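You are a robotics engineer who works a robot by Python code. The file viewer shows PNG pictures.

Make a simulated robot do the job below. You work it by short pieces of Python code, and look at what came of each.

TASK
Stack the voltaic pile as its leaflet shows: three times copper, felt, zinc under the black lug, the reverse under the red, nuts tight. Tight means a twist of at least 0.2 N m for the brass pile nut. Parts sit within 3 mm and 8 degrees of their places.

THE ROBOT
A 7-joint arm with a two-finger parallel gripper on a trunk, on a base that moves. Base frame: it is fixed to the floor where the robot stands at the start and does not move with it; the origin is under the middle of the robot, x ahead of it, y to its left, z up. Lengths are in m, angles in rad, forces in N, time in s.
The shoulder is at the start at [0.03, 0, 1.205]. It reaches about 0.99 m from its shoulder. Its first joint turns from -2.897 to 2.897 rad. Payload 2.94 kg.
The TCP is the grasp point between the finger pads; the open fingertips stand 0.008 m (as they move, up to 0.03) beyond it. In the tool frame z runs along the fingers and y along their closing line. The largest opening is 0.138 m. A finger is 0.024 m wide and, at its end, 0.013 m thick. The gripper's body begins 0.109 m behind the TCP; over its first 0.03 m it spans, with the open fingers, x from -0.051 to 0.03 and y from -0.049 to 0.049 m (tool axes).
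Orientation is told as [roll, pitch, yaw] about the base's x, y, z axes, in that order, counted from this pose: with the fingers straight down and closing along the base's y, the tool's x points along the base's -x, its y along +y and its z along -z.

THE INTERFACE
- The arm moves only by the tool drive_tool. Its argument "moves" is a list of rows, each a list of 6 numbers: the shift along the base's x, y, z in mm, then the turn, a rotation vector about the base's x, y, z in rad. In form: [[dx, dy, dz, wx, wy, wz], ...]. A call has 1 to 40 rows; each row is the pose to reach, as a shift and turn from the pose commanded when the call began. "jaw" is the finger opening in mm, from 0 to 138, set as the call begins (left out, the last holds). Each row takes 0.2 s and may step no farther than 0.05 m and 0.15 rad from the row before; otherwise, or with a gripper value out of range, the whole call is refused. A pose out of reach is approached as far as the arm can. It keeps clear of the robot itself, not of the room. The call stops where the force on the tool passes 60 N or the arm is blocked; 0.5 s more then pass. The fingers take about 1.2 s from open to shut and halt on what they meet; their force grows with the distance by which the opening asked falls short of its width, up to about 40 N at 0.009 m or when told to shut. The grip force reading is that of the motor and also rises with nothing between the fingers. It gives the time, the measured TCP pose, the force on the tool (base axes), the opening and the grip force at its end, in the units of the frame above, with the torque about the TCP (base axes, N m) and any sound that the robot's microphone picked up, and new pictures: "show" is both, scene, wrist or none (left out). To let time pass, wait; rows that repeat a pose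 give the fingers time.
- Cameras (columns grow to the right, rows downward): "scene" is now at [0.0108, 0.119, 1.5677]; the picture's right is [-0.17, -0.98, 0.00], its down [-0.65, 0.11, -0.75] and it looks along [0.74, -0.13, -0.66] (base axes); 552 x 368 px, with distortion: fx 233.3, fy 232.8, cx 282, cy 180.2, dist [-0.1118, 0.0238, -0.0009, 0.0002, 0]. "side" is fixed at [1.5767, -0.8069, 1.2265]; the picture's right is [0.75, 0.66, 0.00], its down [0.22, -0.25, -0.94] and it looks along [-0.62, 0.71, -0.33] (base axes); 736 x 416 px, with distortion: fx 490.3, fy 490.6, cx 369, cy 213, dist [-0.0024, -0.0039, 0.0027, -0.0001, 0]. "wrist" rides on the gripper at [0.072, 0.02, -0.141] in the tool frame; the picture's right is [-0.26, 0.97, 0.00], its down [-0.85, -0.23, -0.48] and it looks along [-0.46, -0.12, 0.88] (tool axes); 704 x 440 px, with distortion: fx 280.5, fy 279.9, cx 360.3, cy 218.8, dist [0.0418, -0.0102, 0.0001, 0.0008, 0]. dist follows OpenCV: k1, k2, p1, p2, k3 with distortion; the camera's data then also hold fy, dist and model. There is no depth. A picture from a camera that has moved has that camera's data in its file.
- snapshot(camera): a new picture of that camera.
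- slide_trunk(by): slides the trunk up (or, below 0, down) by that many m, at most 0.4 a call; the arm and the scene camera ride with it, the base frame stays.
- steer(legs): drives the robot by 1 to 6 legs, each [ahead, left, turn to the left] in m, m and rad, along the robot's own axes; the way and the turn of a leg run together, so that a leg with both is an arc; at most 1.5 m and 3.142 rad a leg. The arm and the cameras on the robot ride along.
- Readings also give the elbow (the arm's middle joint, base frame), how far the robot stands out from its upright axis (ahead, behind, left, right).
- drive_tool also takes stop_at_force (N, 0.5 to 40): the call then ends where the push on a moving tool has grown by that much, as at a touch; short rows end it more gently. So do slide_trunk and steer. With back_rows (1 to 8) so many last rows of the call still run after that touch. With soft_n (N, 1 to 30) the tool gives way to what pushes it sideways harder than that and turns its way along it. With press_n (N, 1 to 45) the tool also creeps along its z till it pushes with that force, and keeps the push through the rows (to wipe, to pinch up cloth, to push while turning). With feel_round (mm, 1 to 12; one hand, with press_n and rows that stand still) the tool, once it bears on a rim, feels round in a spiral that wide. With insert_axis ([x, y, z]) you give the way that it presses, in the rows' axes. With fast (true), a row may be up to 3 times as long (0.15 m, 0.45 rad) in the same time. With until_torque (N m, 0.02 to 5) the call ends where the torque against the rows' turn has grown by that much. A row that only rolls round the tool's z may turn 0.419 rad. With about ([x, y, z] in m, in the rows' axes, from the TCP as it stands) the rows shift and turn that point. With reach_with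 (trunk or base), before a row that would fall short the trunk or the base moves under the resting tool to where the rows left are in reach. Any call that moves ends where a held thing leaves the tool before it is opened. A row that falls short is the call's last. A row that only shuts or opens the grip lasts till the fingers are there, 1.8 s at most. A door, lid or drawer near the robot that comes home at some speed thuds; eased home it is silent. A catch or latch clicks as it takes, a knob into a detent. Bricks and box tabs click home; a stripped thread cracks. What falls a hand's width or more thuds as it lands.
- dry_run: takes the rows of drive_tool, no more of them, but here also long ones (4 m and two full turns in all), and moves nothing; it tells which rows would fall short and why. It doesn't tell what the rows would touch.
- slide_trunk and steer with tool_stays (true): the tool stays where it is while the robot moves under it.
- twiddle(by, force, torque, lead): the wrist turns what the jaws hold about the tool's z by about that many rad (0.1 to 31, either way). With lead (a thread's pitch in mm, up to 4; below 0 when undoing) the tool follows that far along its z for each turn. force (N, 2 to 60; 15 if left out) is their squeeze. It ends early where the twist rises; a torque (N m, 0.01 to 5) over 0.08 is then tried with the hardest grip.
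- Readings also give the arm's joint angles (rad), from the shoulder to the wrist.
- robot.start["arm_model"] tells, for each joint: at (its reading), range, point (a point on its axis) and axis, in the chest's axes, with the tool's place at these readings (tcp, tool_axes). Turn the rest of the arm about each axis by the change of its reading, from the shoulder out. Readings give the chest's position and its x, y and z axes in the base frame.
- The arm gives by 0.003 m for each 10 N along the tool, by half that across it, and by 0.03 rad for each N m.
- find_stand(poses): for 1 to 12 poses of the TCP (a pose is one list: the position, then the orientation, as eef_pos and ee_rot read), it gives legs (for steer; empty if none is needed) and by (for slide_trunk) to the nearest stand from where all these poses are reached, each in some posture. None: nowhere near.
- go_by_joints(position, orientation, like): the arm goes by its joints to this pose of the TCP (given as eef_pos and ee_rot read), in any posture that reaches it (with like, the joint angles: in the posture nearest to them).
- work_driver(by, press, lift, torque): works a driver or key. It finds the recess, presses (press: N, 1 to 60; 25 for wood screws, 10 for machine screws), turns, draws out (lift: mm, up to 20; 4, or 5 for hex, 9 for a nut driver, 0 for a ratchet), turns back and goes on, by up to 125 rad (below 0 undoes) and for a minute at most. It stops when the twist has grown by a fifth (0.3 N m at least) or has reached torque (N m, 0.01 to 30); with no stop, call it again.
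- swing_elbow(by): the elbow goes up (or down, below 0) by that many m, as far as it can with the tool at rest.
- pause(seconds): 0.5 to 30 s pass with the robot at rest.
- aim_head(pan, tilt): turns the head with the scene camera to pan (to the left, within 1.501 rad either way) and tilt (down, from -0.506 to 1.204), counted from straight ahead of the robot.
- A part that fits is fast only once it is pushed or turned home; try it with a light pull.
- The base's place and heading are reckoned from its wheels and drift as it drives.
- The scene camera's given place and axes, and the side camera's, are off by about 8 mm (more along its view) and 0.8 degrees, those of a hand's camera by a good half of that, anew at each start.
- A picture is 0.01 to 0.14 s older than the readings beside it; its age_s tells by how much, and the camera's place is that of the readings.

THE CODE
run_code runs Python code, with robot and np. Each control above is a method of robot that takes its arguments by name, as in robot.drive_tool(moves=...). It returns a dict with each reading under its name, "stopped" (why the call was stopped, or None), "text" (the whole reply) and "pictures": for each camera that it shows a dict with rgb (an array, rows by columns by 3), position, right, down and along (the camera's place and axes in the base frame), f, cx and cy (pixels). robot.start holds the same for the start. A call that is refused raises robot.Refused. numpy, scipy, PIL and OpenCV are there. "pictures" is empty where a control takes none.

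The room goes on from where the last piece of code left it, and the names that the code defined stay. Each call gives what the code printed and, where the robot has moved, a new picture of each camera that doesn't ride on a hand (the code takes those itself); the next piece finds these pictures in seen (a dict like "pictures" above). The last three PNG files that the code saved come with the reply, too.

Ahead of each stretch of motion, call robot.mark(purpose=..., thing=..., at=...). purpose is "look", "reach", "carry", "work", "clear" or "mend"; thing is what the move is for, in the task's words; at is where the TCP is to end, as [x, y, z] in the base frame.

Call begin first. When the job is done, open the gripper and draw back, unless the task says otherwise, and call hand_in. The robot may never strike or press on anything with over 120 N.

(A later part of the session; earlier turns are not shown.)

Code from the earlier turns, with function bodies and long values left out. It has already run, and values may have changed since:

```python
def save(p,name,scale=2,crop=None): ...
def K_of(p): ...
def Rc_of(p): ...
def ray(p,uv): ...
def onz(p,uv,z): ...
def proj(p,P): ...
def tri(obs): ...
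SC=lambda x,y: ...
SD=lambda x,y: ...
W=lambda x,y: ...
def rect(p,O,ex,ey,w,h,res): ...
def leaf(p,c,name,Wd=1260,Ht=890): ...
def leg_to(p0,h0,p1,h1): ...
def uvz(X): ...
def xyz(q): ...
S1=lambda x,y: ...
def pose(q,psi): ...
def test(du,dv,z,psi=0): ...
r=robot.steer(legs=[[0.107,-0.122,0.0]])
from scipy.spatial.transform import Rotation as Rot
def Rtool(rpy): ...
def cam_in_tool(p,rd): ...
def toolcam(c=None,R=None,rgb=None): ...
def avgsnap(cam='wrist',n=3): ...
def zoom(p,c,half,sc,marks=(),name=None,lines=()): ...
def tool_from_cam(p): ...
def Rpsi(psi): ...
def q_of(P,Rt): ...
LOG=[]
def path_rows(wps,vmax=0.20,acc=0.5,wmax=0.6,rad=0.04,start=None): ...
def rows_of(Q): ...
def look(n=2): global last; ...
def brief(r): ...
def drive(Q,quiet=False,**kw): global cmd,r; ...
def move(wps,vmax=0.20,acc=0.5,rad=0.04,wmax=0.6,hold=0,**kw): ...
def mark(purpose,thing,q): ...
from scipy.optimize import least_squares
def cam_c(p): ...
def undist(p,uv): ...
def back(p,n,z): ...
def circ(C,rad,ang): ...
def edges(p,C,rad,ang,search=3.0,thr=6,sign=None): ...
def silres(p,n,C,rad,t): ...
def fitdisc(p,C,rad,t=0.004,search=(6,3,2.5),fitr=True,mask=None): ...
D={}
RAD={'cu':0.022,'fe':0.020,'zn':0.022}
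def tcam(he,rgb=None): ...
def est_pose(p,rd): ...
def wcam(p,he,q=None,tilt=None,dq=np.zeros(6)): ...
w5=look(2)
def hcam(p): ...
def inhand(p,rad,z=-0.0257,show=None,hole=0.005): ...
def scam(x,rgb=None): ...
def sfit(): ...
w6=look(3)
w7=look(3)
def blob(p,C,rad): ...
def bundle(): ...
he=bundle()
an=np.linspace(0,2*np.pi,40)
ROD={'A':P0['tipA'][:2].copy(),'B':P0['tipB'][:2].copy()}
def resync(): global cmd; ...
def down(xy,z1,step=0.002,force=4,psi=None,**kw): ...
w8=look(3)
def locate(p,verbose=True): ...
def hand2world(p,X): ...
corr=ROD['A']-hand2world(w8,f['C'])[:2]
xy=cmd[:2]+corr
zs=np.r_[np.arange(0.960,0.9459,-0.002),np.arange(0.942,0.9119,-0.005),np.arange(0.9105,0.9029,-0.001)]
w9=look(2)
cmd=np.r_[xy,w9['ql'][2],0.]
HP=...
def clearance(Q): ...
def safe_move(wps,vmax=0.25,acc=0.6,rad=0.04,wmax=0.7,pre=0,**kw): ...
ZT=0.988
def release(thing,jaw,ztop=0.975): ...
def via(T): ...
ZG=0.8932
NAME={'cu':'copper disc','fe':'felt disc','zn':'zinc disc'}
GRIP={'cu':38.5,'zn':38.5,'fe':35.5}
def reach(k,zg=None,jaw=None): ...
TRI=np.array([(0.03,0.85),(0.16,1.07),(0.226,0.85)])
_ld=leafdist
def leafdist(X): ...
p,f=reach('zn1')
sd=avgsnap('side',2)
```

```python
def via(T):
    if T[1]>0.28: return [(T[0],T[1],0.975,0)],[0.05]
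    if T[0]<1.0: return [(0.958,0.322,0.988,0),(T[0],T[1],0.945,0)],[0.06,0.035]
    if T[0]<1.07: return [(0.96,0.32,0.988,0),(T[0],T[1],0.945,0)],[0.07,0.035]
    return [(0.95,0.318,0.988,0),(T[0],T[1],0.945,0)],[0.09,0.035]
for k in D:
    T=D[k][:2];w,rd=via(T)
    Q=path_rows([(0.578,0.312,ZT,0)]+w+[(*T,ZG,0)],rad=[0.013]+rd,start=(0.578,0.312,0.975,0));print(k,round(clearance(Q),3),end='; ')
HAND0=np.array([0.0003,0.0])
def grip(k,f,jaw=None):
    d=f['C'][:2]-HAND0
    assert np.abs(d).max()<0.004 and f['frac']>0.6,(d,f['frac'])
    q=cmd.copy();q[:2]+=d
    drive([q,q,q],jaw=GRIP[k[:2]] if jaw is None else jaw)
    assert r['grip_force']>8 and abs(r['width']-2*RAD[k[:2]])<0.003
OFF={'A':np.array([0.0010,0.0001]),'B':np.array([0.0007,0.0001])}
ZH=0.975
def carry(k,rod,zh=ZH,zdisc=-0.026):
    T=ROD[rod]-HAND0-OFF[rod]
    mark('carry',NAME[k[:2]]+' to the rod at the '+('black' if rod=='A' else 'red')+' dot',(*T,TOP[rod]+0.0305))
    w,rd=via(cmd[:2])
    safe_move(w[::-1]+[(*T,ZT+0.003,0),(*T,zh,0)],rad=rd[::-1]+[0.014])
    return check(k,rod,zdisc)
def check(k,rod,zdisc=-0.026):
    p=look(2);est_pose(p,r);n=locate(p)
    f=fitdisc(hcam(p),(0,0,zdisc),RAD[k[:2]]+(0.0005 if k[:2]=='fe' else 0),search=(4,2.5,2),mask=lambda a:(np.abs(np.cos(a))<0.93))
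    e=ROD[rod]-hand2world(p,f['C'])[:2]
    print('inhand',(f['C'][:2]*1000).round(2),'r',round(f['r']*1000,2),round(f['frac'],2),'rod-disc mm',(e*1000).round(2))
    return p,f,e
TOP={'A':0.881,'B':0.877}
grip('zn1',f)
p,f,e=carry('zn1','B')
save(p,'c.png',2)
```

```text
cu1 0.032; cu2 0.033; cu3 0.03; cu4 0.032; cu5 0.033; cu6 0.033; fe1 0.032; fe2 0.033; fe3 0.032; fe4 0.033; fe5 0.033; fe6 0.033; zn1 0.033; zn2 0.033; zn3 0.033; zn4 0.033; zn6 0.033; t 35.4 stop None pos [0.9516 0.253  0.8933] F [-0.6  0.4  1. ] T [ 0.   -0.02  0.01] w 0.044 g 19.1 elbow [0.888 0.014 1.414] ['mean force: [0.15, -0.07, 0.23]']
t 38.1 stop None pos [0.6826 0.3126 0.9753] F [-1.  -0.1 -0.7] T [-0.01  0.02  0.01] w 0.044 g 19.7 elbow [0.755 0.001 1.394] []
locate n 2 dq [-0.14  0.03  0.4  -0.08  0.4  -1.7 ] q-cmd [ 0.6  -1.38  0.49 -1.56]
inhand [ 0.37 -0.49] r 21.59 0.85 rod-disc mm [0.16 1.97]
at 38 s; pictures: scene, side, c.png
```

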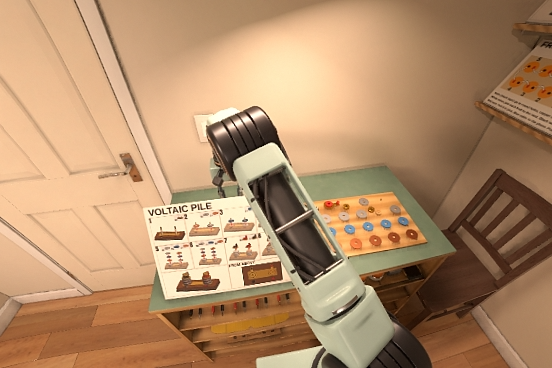

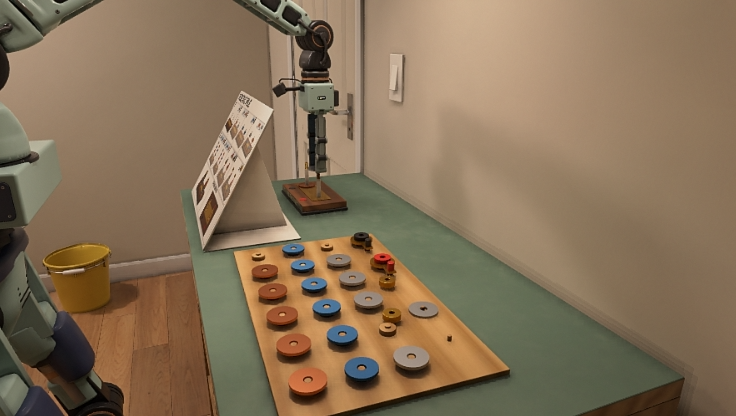

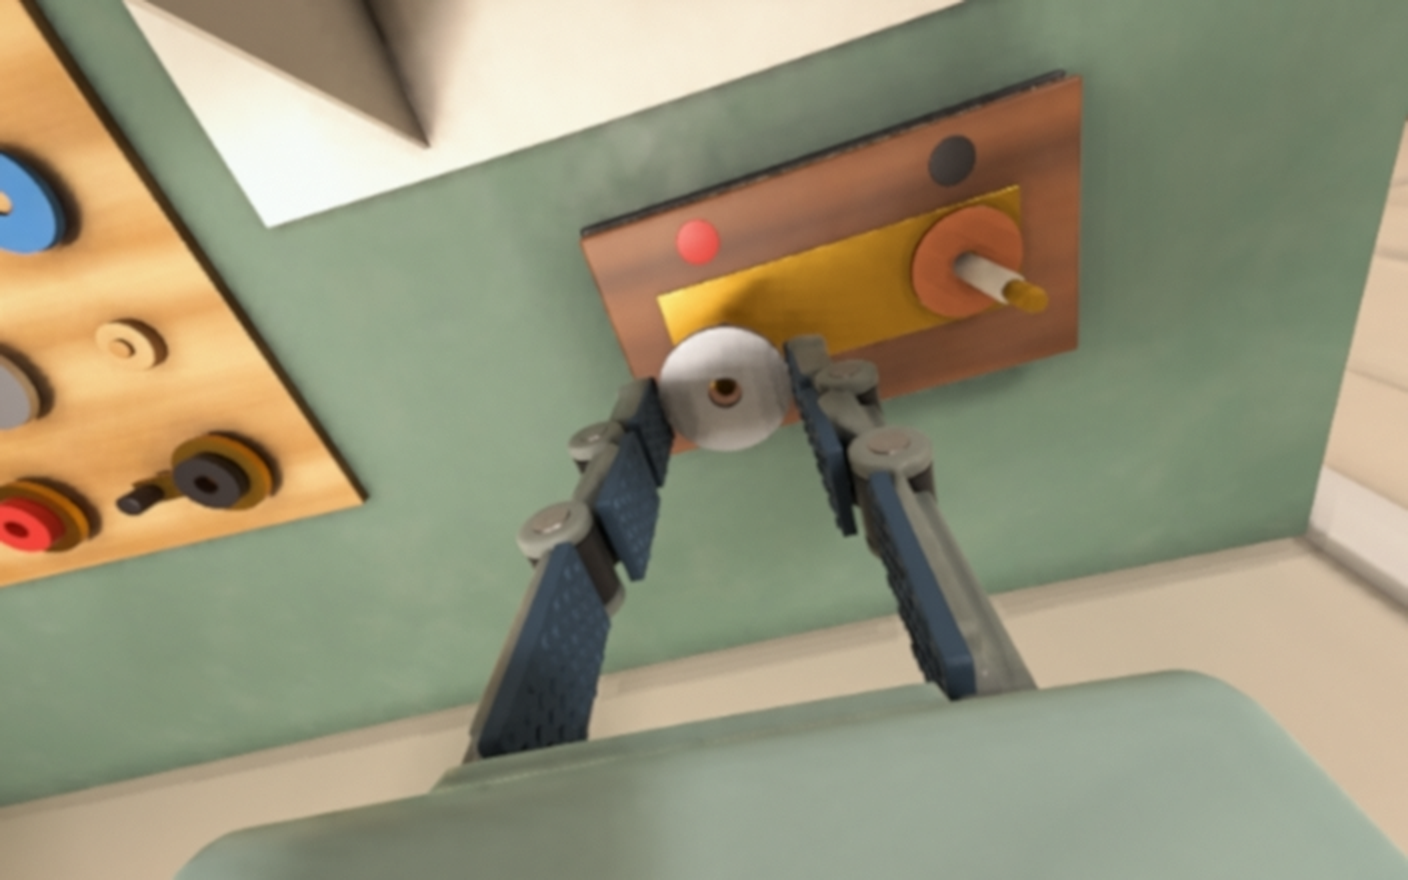

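```python
def held(p,rad,z=-0.026,t=0.004,hole=0.0056,C0=(0,0)):
    c=hcam(p);C=np.array([*C0,z]);ang=np.linspace(0,2*np.pi,90,endpoint=False);ang=ang[np.abs(np.cos(ang))<0.95]
    far=ang[np.sin(ang)>-0.25];nearh=np.linspace(np.pi+0.2,2*np.pi-0.9,20)
    for sr in (4,2.5,2):
        e1,_=edges(c,C,rad,far,sr);e2,_=edges(c,C,hole,nearh,min(sr,2.5));n1=undist(c,e1);n2=undist(c,e2) if len(e2) else None
        g=lambda x:np.r_[silres(c,n1,np.r_[x,z],rad,0),silres(c,n2,np.r_[x,z],hole,0) if n2 is not None else []]*1000
        so=least_squares(g,C[:2],loss='cauchy',f_scale=0.2,x_scale=0.001);C[:2]=so.x
    res=g(so.x);ok=np.abs(res)<0.45
    return dict(C=C,r=rad,e=np.vstack([e1,e2])[ok],frac=ok.sum()/(len(far)+len(nearh)),rms=res[ok].std())
for q in (w5,w6,w7,w8,w9,p):
    h=held(q,0.0221);print((h['C']*1000).round(2),round(h['frac'],2),round(h['rms'],2))
c=wcam(p,he,dq=p['dq'])
zoom(p,(363,195),(45,40),14,name='a.png',lines=[h['e'],proj(c,circ((*ROD['B'],0.9403),0.0033,an))]);
```

```text
[  0.39   0.25 -26.  ] 0.73 0.21
[  0.34  -0.21 -26.  ] 0.95 0.12
[  0.46   0.12 -26.  ] 0.95 0.11
[  0.37   0.36 -26.  ] 0.79 0.14
[  0.31   0.3  -26.  ] 0.82 0.14
[  0.45  -0.97 -26.  ] 0.84 0.15
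at 38 s; pictures: a.png
```

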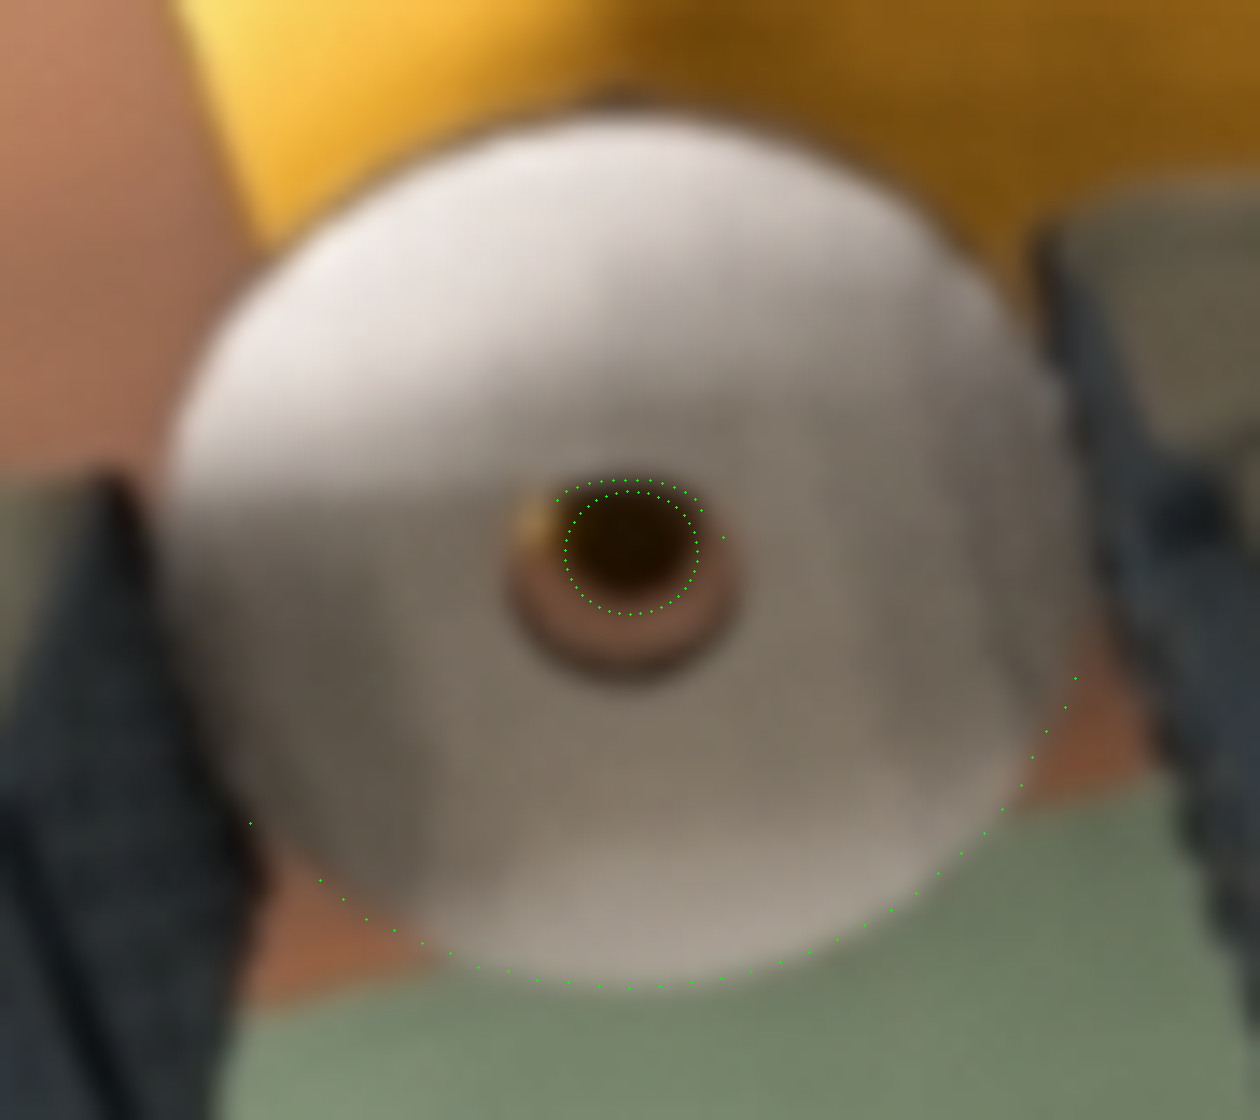

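```python
def check(k,rod,zdisc=-0.026):
    p=look(2);est_pose(p,r);n=locate(p)
    f=held(p,RAD[k[:2]]+(0.0005 if k[:2]=='fe' else 0.0001),z=zdisc)
    e=ROD[rod]-hand2world(p,f['C'])[:2]
    print('inhand',(f['C'][:2]*1000).round(2),round(f['frac'],2),'rod-disc mm',(e*1000).round(2))
    assert n>=1 and f['frac']>0.45
    return p,f,e
p,f,e=check('zn1','B')
xy=cmd[:2]+e-np.array([0,0.0004])
drive([np.r_[xy,z,0] for z in (0.974,0.972,0.970,0.968,0.9655,0.962)],stop_at_force=3)
assert not r['stopped']
p,f,e=check('zn1','B')
c=wcam(p,he,dq=p['dq'])
zoom(p,(363,195),(24,20),22,name='a.png',lines=[f['e'],proj(c,circ((*ROD['B'],0.9403),0.0033,an))]);
def slide(xy,ztouch,force=3):
    global cmd
    zs=list(np.arange(cmd[2]-0.002,0.9469,-0.0025))
    z=zs[-1] if zs else cmd[2]
    n=max(0,int(np.ceil((z-(ztouch+0.0025))/0.005)))
    if n: zs+=list(np.linspace(z,ztouch+0.0025,n+1)[1:])
    zs=[q for q in zs if q>ztouch+0.002]+list(np.arange(ztouch+0.0012,ztouch-0.0035,-0.0012))
    global r
    Q=[np.r_[xy,z,cmd[3]] for z in zs]
    r=robot.drive_tool(moves=rows_of(Q),stop_at_force=force);LOG.append((Q[-1],r['text']))
    p=look(1);est_pose(p,r);locate(p,False)
    cmd=np.r_[xy,p['qe'][2] if r['stopped'] else zs[-1],cmd[3]]
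    print('slide: t',r['t'],'stopped' if r['stopped'] else 'NO TOUCH','z',round(p['ql'][2],4),'expected',round(ztouch,4),'F',uvz(r['wrist_force']).round(1),'w',r['width'],'xy-cmd',((p['ql'][:2]-xy)*1000).round(2))
    return p,bool(r['stopped']) and abs(p['ql'][2]-ztouch)<0.0022
if np.abs(e).max()<0.002:
    p2,ok=slide(cmd[:2]+e,0.9076);print(ok)
    zoom(p2,(365,190),(90,70),7,name='b.png');
```

```text
locate n 2 dq [-0.16  0.07  0.42 -0.07  0.4  -1.46] q-cmd [ 0.57 -1.34  0.51 -1.31]
inhand [ 0.43 -0.96] 0.82 rod-disc mm [0.12 2.4 ]
t 39.6 stop None pos [0.6814 0.3156 0.9616] F [-0.6 -0.6 -0.4] T [-0.01 -0.   -0.02] w 0.044 g 19.0 elbow [0.754 0.008 1.386] []
locate n 2 dq [-0.11  0.05  0.43 -0.09  0.33 -1.02] q-cmd [-0.12 -0.09  0.48 -2.01]
inhand [ 0.31 -1.02] 0.86 rod-disc mm [ 0.8  -0.81]
slide: t 43.8 stopped z 0.9078 expected 0.9076 F [0.3 0.5 0.6] w 0.044 xy-cmd [-0.8   0.08]
True
at 44 s; pictures: scene, side, a.png, b.png
```

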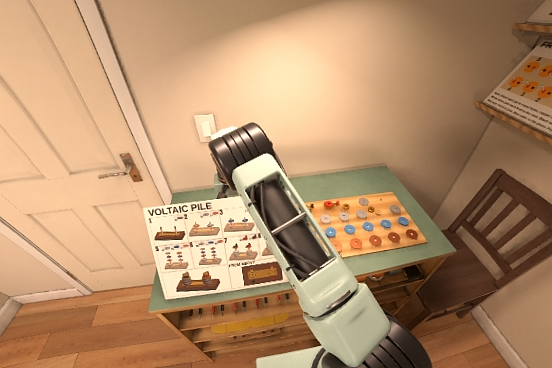

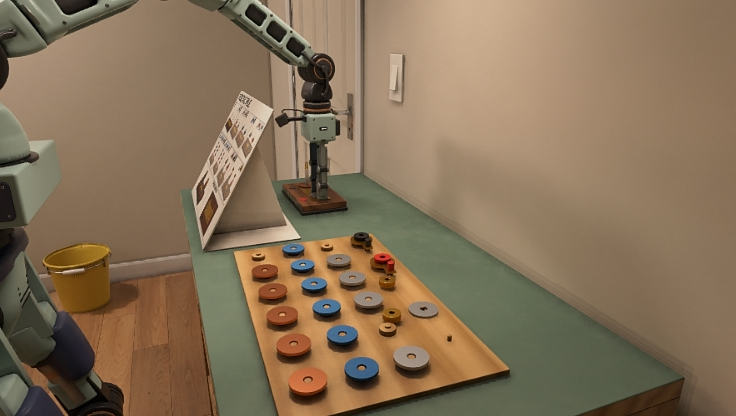

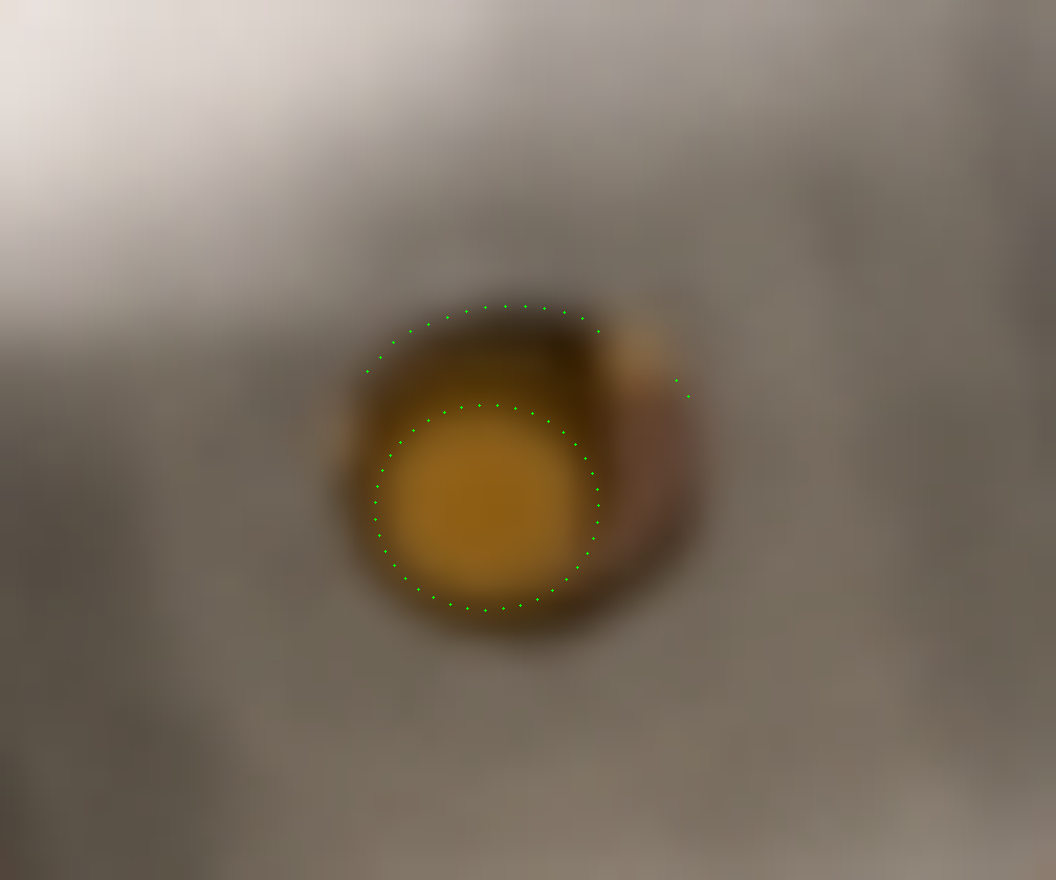

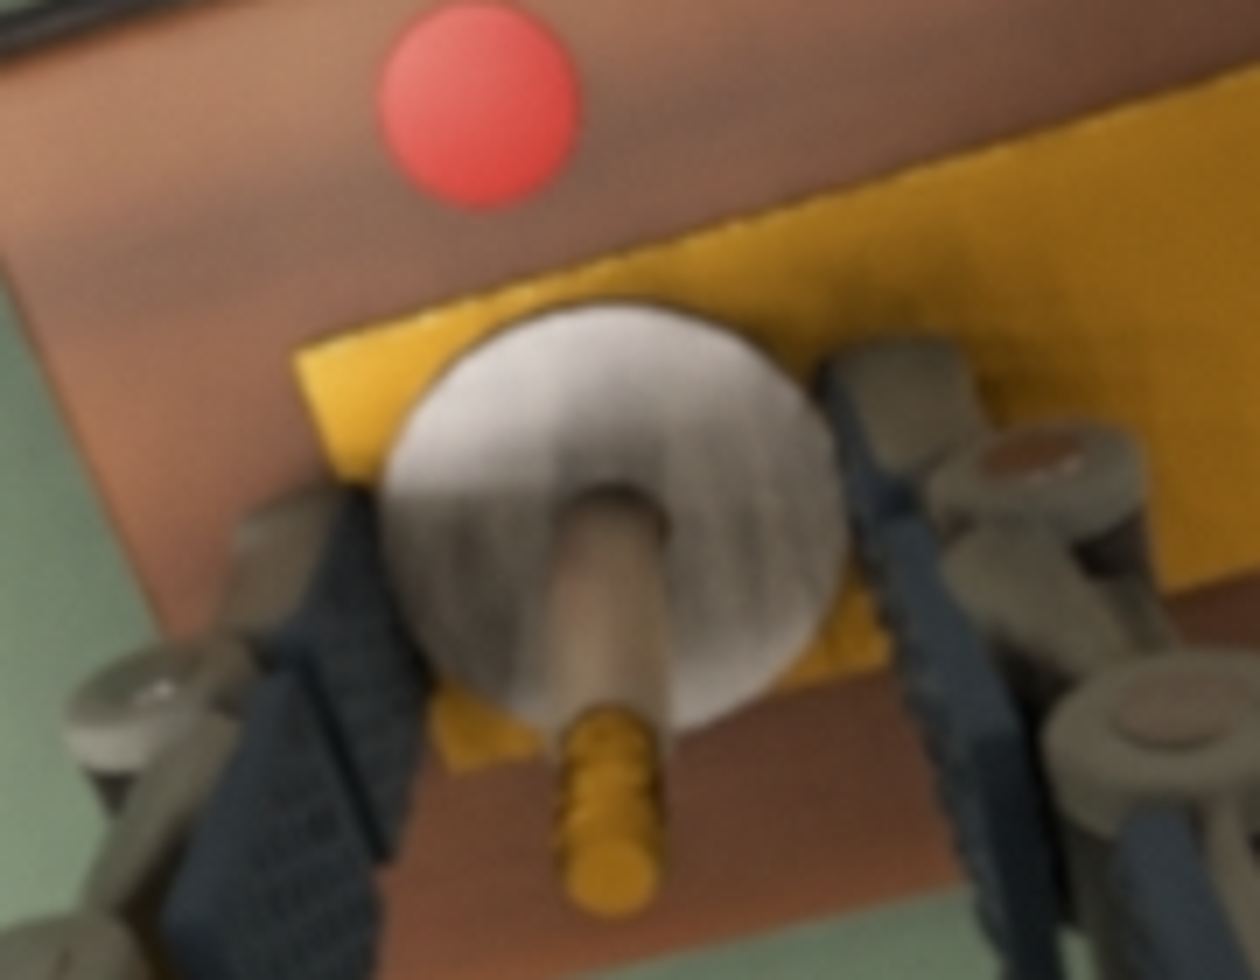

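```python
OFF={'A':np.array([0.0009,0.0001]),'B':np.array([-0.0003,0.0])}
ZTOUCH={'A':0.9076+0.004,'B':0.9078+0.004}
HIST=[]
def thread(k,rod,f,zdisc=-0.026):
    xy=ROD[rod]-f['C'][:2]-OFF[rod]
    drive([np.r_[xy,z,0] for z in (0.9735,0.9712,0.969,0.9665,0.963)],stop_at_force=3,quiet=True)
    assert not r['stopped']
    p,f,e=check(k,rod,zdisc);HIST.append((k,rod,(p['ql'][:2]-cmd[:2])*1000))
    assert np.abs(e).max()<0.0025
    return p,f,e
def place(k,rod):
    p,f,e=carry(k,rod)
    p,f,e=thread(k,rod,f)
    p2,ok=slide(cmd[:2]+e,ZTOUCH[rod])
    zoom(p2,(365,190),(90,70),5,name='%s.png'%k)
    return p2,ok
release('zinc disc on the red-dot rod',54)
p,f=reach('fe1')
grip('fe1',f)
p2,ok=place('fe1','A');print(ok)
```

```text
t 48.2 stop None pos [0.9505 0.1874 0.8937] F [ 0.2 -0.1  0.8] T [-0.01 -0.   -0.05] w 0.0538 g 0.1 elbow [ 0.889 -0.01   1.449] []
fe1 off mm [  1.85   0.83 -26.42] r 20.31 1.0 z 0.8930380677327725
t 48.9 stop None pos [0.953  0.1881 0.896 ] F [ 0.5 -0.9 -0.7] T [ 0.   -0.01 -0.02] w 0.0408 g 19.8 elbow [ 0.891 -0.01   1.452] ['mean force: [-0.24, 0.17, 0.25]']
t 52.2 stop None pos [0.575  0.3102 0.9742] F [ 1.6 -0.1  0.5] T [-0.03 -0.01 -0.04] w 0.0408 g 20.3 elbow [0.712 0.004 1.352] []
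locate n 2 dq [ 1.19  0.12 -0.04  0.05 -0.27 -1.01] q-cmd [-1.63 -0.83 -0.54 -1.27]
inhand [ 0.13 -0.36] 0.77 rod-disc mm [2.78 1.26]
locate n 2 dq [ 1.23 -0.41  0.15 -0.18 -0.32 -1.91] q-cmd [-0.59  0.7  -0.17 -0.46]
inhand [ 0.1  -0.41] 0.88 rod-disc mm [ 1.63 -0.58]
slide: t 57.5 stopped z 0.9113 expected 0.9116 F [ 1.1  1.4 -0.2] w 0.0408 xy-cmd [-0.17 -0.1 ]
True
at 57 s; pictures: scene, side, fe1.png
```

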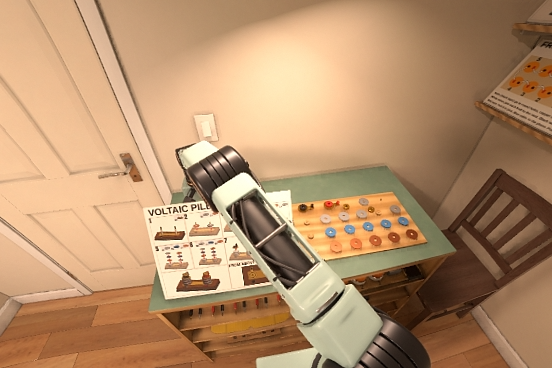

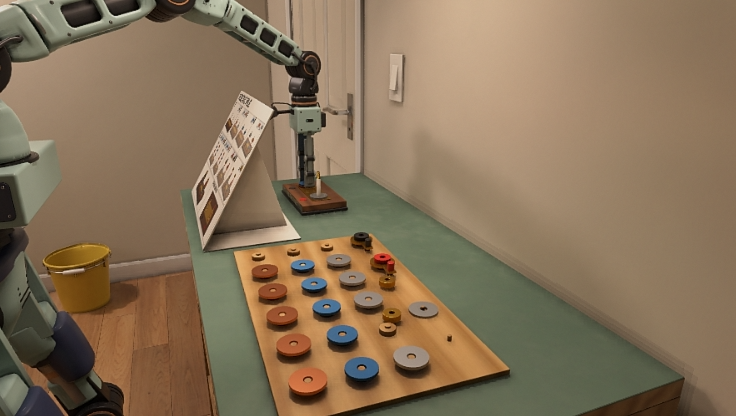

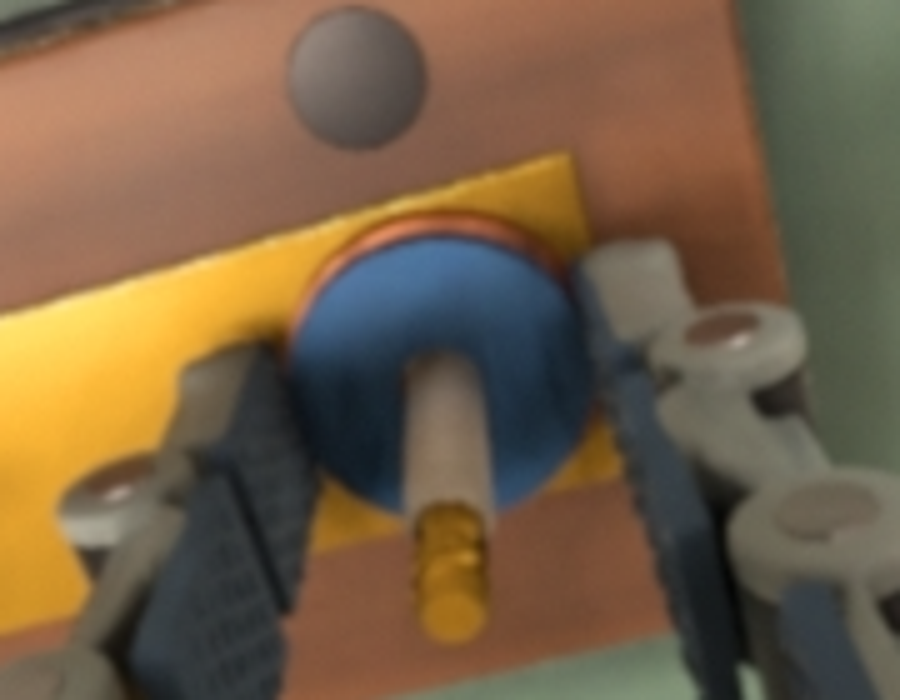

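```python
OFF={'A':np.array([0.0001,0.0002]),'B':np.array([-0.0002,0.0001])}
RODN={'A':'black-dot rod','B':'red-dot rod'}
ZTOUCH['A']=0.9113+0.0038
state=['fe1','A']
def do(k,rod):
    global state,p2
    release(NAME[state[0][:2]]+' on the '+RODN[state[1]],54)
    p,f=reach(k)
    grip(k,f)
    p2,ok=place(k,rod);state=[k,rod]
    assert ok
    ZTOUCH[rod]=p2['ql'][2]+0.0038
ZTOUCH['B']=0.9114
do('fe2','B')
```

```text
t 62.3 stop None pos [1.0276 0.1839 0.8947] F [-0.7  0.4 -0.6] T [-0.02 -0.    0.01] w 0.0538 g 0.1 elbow [ 0.935 -0.01   1.445] []
fe2 off mm [  2.33   2.15 -28.05] r 20.47 1.0 z 0.8946685561824373
t 63.0 stop None pos [1.0294 0.187  0.8949] F [-0.3  0.3 -0.9] T [ 0.02 -0.02  0.01] w 0.041 g 20.2 elbow [ 0.938 -0.01   1.447] ['mean force: [0.09, 0.32, 0.04]']
t 65.9 stop None pos [0.6816 0.3133 0.9766] F [0.4 0.2 0.2] T [ 0.02  0.01 -0.03] w 0.041 g 20.2 elbow [0.761 0.005 1.395] []
locate n 2 dq [-0.01  0.12 -0.05  0.06  0.04 -0.79] q-cmd [-0.24 -0.23  1.26 -2.77]
inhand [ 0.56 -0.45] 0.79 rod-disc mm [-0.2   0.82]
locate n 2 dq [-0.01  0.78  0.47  0.16  0.28 -1.03] q-cmd [-0.52 -0.01  1.28 -1.72]
inhand [ 0.58 -0.45] 0.73 rod-disc mm [0.32 0.13]
slide: t 69.6 stopped z 0.9425 expected 0.9114 F [ 0.6 -0.4  0. ] w 0.041 xy-cmd [-0.76 -0.16]
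Traceback (most recent call last):
  File "code32", line 15, in <module>
    do('fe2','B')
    ~~^^^^^^^^^^^
  File "code32", line 12, in do
    assert ok
           ^^
AssertionError
at 70 s; pictures: scene, side, fe2.png
```

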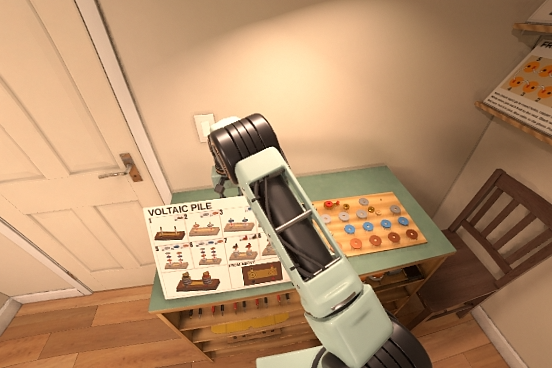

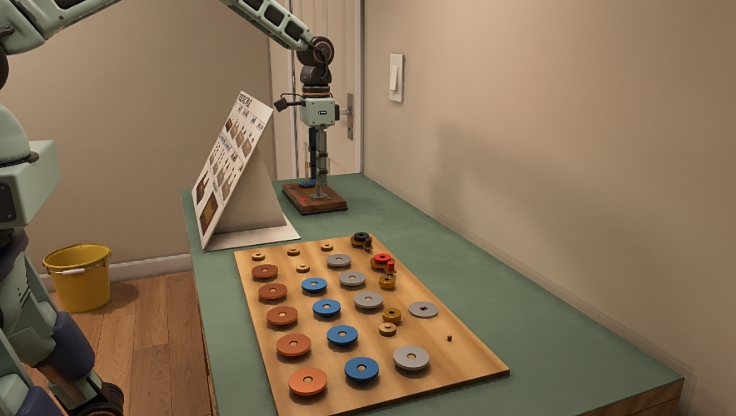

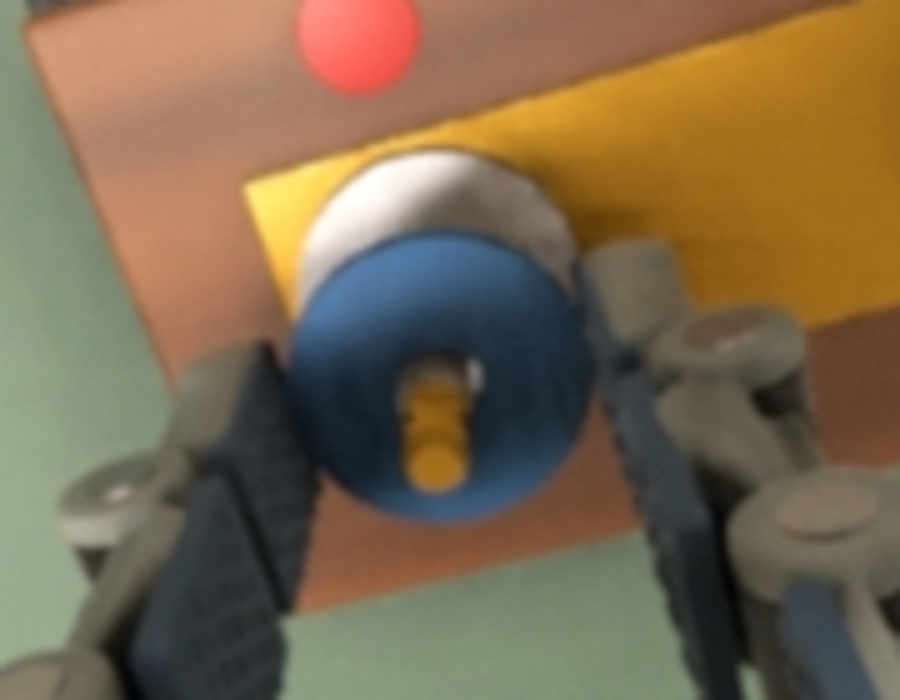

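```python
print(r['text'])
p,f,e=check('fe2','B',zdisc=-0.028)
c=wcam(p,he,dq=p['dq'])
zoom(p,(363,200),(45,40),14,name='a.png',lines=[f['e'],proj(c,circ((*ROD['B'],0.9403),0.0033,an)),proj(c,circ((*ROD['B'],0.922),0.0045,an))]);
```

```text
t: 69.6
eef_pos: [0.75, -0.0329, 0.9435]
ee_rot: [0.001, 0.001, 1.094]
wrist_force: [0.4, -0.6, 0.0]
torque: [0.0, -0.02, -0.02]
width: 0.041
grip_force: 20.1
joint angles: [-0.456, 0.979, -0.202, 1.189, 0.201, 0.993, 0.23]
elbow: [0.6812, -0.3388, 1.3793]
joints allow a turn about the tool's z of: [3.142, -3.665]
trunk travel left (down, up): [-0.425, 0.028]
robot x, y, heading: [0.6525, -0.6783, 1.094]
stands out: [0.671, 0.283, 0.283, 0.283]
chest position: [0.6527, -0.6791, 1.2052]
chest axes: [[0.4595, 0.8882, -0.0001], [-0.8882, 0.4595, 0.0], [0.0001, 0.0, 1.0]]
head pan, tilt: [-0.175, 0.716]
stopped in row 9: the force on the tool changed by as much as was asked; the commanded pose now lies on the row's line, as far along as the tool got
locate n 2 dq [-0.33  0.63  0.11  0.14  0.23 -1.24] q-cmd [-0.8  -0.15  0.11 -2.25]
inhand [0.57 0.67] 0.61 rod-disc mm [ 0.27 -0.97]
at 70 s; pictures: a.png
```

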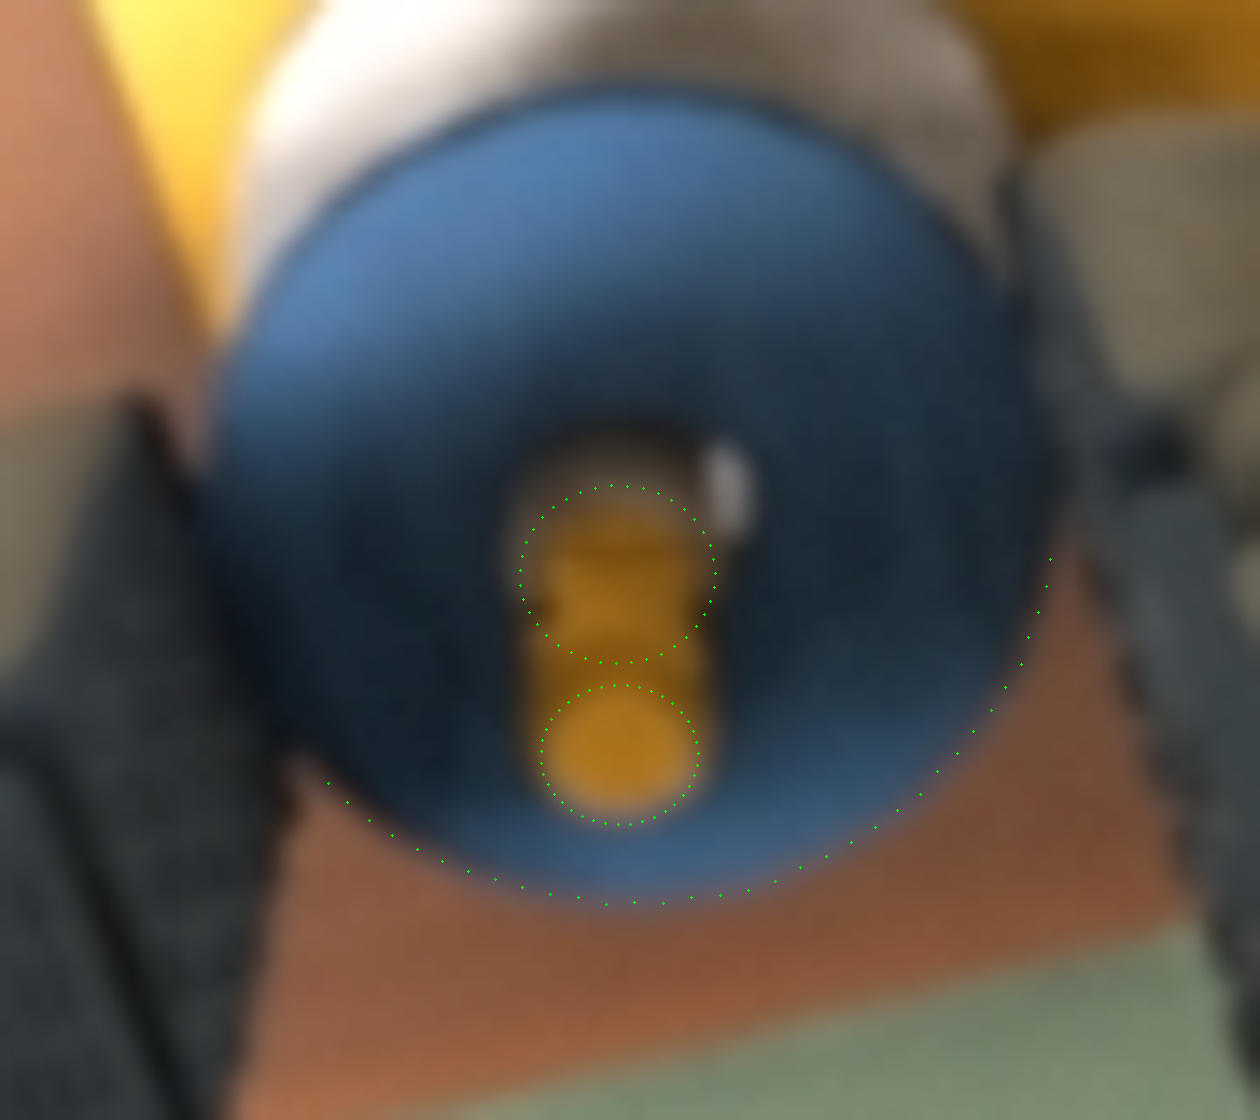

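```python
p2,ok=slide(cmd[:2]+np.array([0.0006,-0.0006]),0.9125,force=4);print(ok)
zoom(p2,(365,190),(90,70),5,name='a.png');
```

```text
slide: t 71.8 NO TOUCH z 0.9118 expected 0.9125 F [0.3 1.8 1.3] w 0.041 xy-cmd [-0.77 -0.2 ]
False
at 72 s; pictures: scene, side, a.png
```

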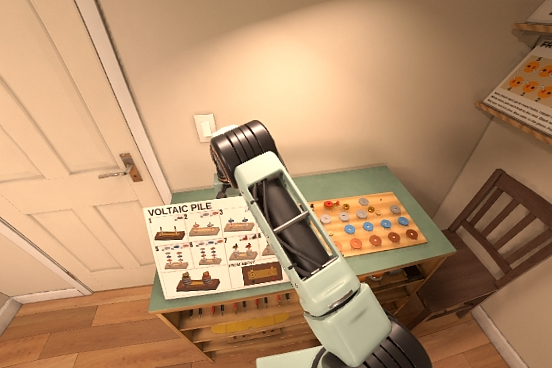

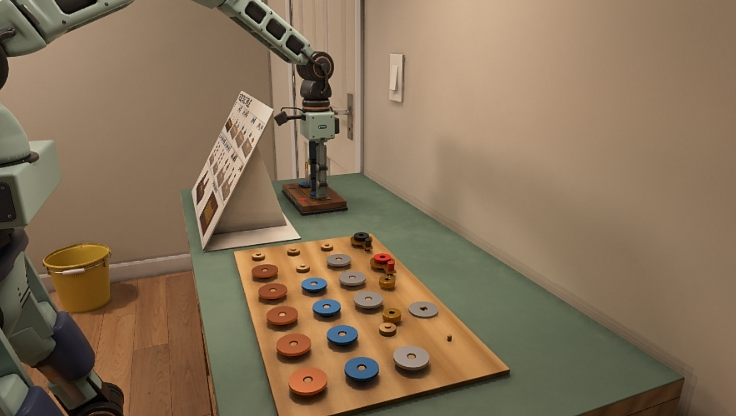

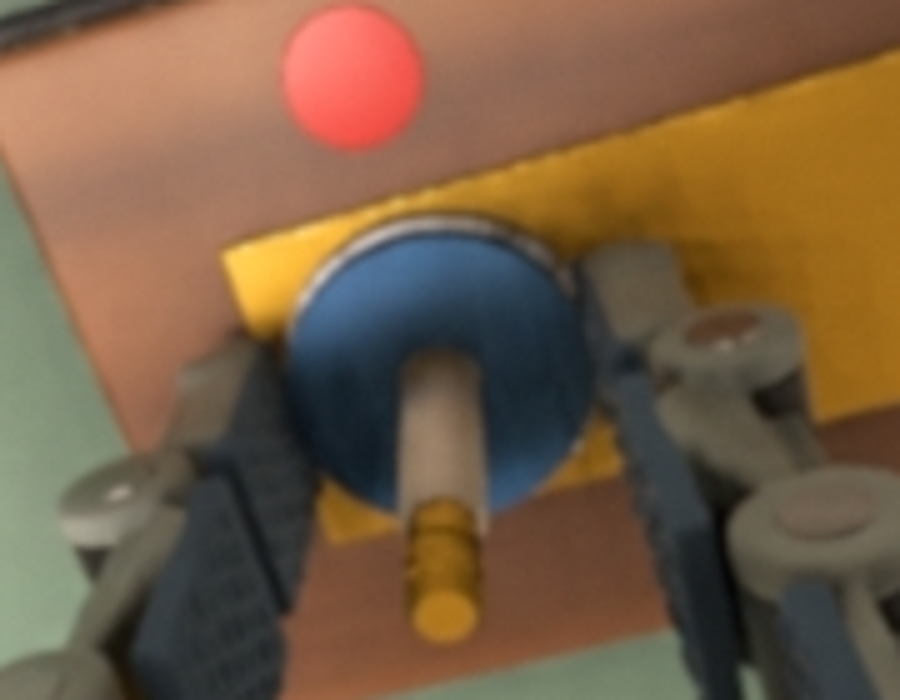

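```python
def zsync(wgt):
    p=look(1);est_pose(p,r);cmd[2]+=wgt*(p['qe'][2]-cmd[2]);return p
def release(thing,jaw,ztop=0.975):
    mark('clear',thing,(cmd[0],cmd[1],ztop))
    safe_move([(cmd[0],cmd[1],ztop,cmd[3])],pre=1,jaw=jaw,quiet=True)
    assert not r['stopped']
    zsync(0.8)
ZIN=-0.026
def grip(k,f,jaw=None,zin=-0.0262):
    global ZIN
    d=f['C']-np.r_[HAND0,zin]
    assert np.abs(d).max()<0.004 and f['frac']>0.6,(d,f['frac'])
    q=cmd.copy();q[:3]+=d*0.9
    drive([q,q,q],jaw=GRIP[k[:2]] if jaw is None else jaw,quiet=True)
    p=look(1);est_pose(p,r);ZIN=D[k][2]-p['qe'][2];ZIN=(ZIN+zin)/2
    print('grip w',r['width'],'N',r['grip_force'],'zin',round(ZIN,4),'F',uvz(r['wrist_force']).round(1))
    assert r['grip_force']>8 and abs(r['width']-2*RAD[k[:2]])<0.003
def slide(xy,ztouch,force=4):
    global cmd,r
    zs=list(np.arange(cmd[2]-0.002,0.9469,-0.0025))
    z=zs[-1] if zs else cmd[2]
    n=max(0,int(np.ceil((z-(ztouch+0.0025))/0.005)))
    if n: zs+=list(np.linspace(z,ztouch+0.0025,n+1)[1:])
    zs=[q for q in zs if q>ztouch+0.002]+list(np.arange(ztouch+0.001,ztouch-0.0025,-0.0015))
    Q=[np.r_[xy,z,cmd[3]] for z in zs]
    r=robot.drive_tool(moves=rows_of(Q),stop_at_force=force);LOG.append((Q[-1],r['text']))
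    p=look(1);est_pose(p,r);locate(p,False)
    cmd=np.r_[xy,p['qe'][2] if r['stopped'] else zs[-1],cmd[3]]
    print('slide: t',r['t'],'stopped' if r['stopped'] else 'ran out','z',round(p['ql'][2],4),'cmd',round(cmd[2],4),'expected',round(ztouch,4),'F',uvz(r['wrist_force']).round(1),'w',r['width'],'xy-cmd',((p['ql'][:2]-xy)*1000).round(2))
    return p,abs(p['ql'][2]-ztouch)<0.0022
def place(k,rod):
    p,f,e=carry(k,rod,zdisc=ZIN)
    cmd[2]+=0.5*(p['ql'][2]-cmd[2])
    p,f,e=thread(k,rod,f,zdisc=ZIN)
    cmd[2]+=0.5*(p['ql'][2]-cmd[2])
    p2,ok=slide(cmd[:2]+e,ZTOUCH[rod])
    zoom(p2,(365,190),(90,70),5,name='%s.png'%k)
    return p2,ok
state=['fe2','B'];ZTOUCH={'A':0.9150,'B':0.9150}
do('zn2','A')
do('cu2','B')
```

```text
t 76.4 stop None pos [1.0291 0.2502 0.8928] F [-0.4 -0.4 -1.5] T [-0.01  0.03 -0.02] w 0.0539 g 0.0 elbow [0.933 0.018 1.41 ] []
zn2 off mm [ -0.27   1.23 -26.18] r 22.22 1.0 z 0.8927935942708968
grip w 0.0441 N 19.2 zin -0.0262 F [ 0.1 -0.  -0.4]
t 80.2 stop None pos [0.5767 0.3108 0.9769] F [ 0.8 -0.2 -0.4] T [ 0.03  0.   -0.02] w 0.0441 g 19.3 elbow [0.72  0.007 1.352] []
locate n 2 dq [ 0.88  0.59 -0.32  0.3   0.08 -1.3 ] q-cmd [-0.03  0.1   0.7  -1.85]
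inhand [0.46 1.35] 0.91 rod-disc mm [ 0.01 -1.28]
locate n 2 dq [ 0.89 -0.11 -0.04 -0.03 -0.06 -1.77] q-cmd [-0.22 -0.53 -1.24 -1.84]
inhand [0.43 1.48] 0.88 rod-disc mm [0.37 0.6 ]
slide: t 85.0 ran out z 0.9134 cmd 0.913 expected 0.915 F [0.4 1.4 0.9] w 0.0441 xy-cmd [-0.63  0.59]
t 90.1 stop None pos [1.0266 0.1213 0.8929] F [-0.3 -0.5  0.3] T [-0.01 -0.    0.04] w 0.0541 g 0.0 elbow [ 0.943 -0.033  1.47 ] []
cu2 off mm [ -0.23   0.62 -25.53] r 22.09 0.9 z 0.8921409763052365
grip w 0.0439 N 19.1 zin -0.0257 F [ 0.8  0.2 -0.9]
t 94.4 stop None pos [0.6835 0.3156 0.9744] F [ 0.2 -0.4 -0.1] T [0.03 0.01 0.  ] w 0.0439 g 19.4 elbow [0.762 0.005 1.394] []
locate n 2 dq [-0.6  -0.    0.08 -0.02  0.37 -1.11] q-cmd [ 0.74  1.43 -0.72 -1.97]
inhand [0.44 0.11] 0.93 rod-disc mm [-1.06 -1.44]
locate n 2 dq [-0.1  -0.2   0.49 -0.19  0.32 -0.41] q-cmd [-0.48 -0.37 -0.8  -1.65]
inhand [0.45 0.28] 0.79 rod-disc mm [0.31 0.32]
slide: t 99.3 ran out z 0.9136 cmd 0.913 expected 0.915 F [ 0.6 -0.3 -0.6] w 0.0439 xy-cmd [-0.81  0.13]
at 99 s; pictures: scene, side, zn2.png, cu2.png
```

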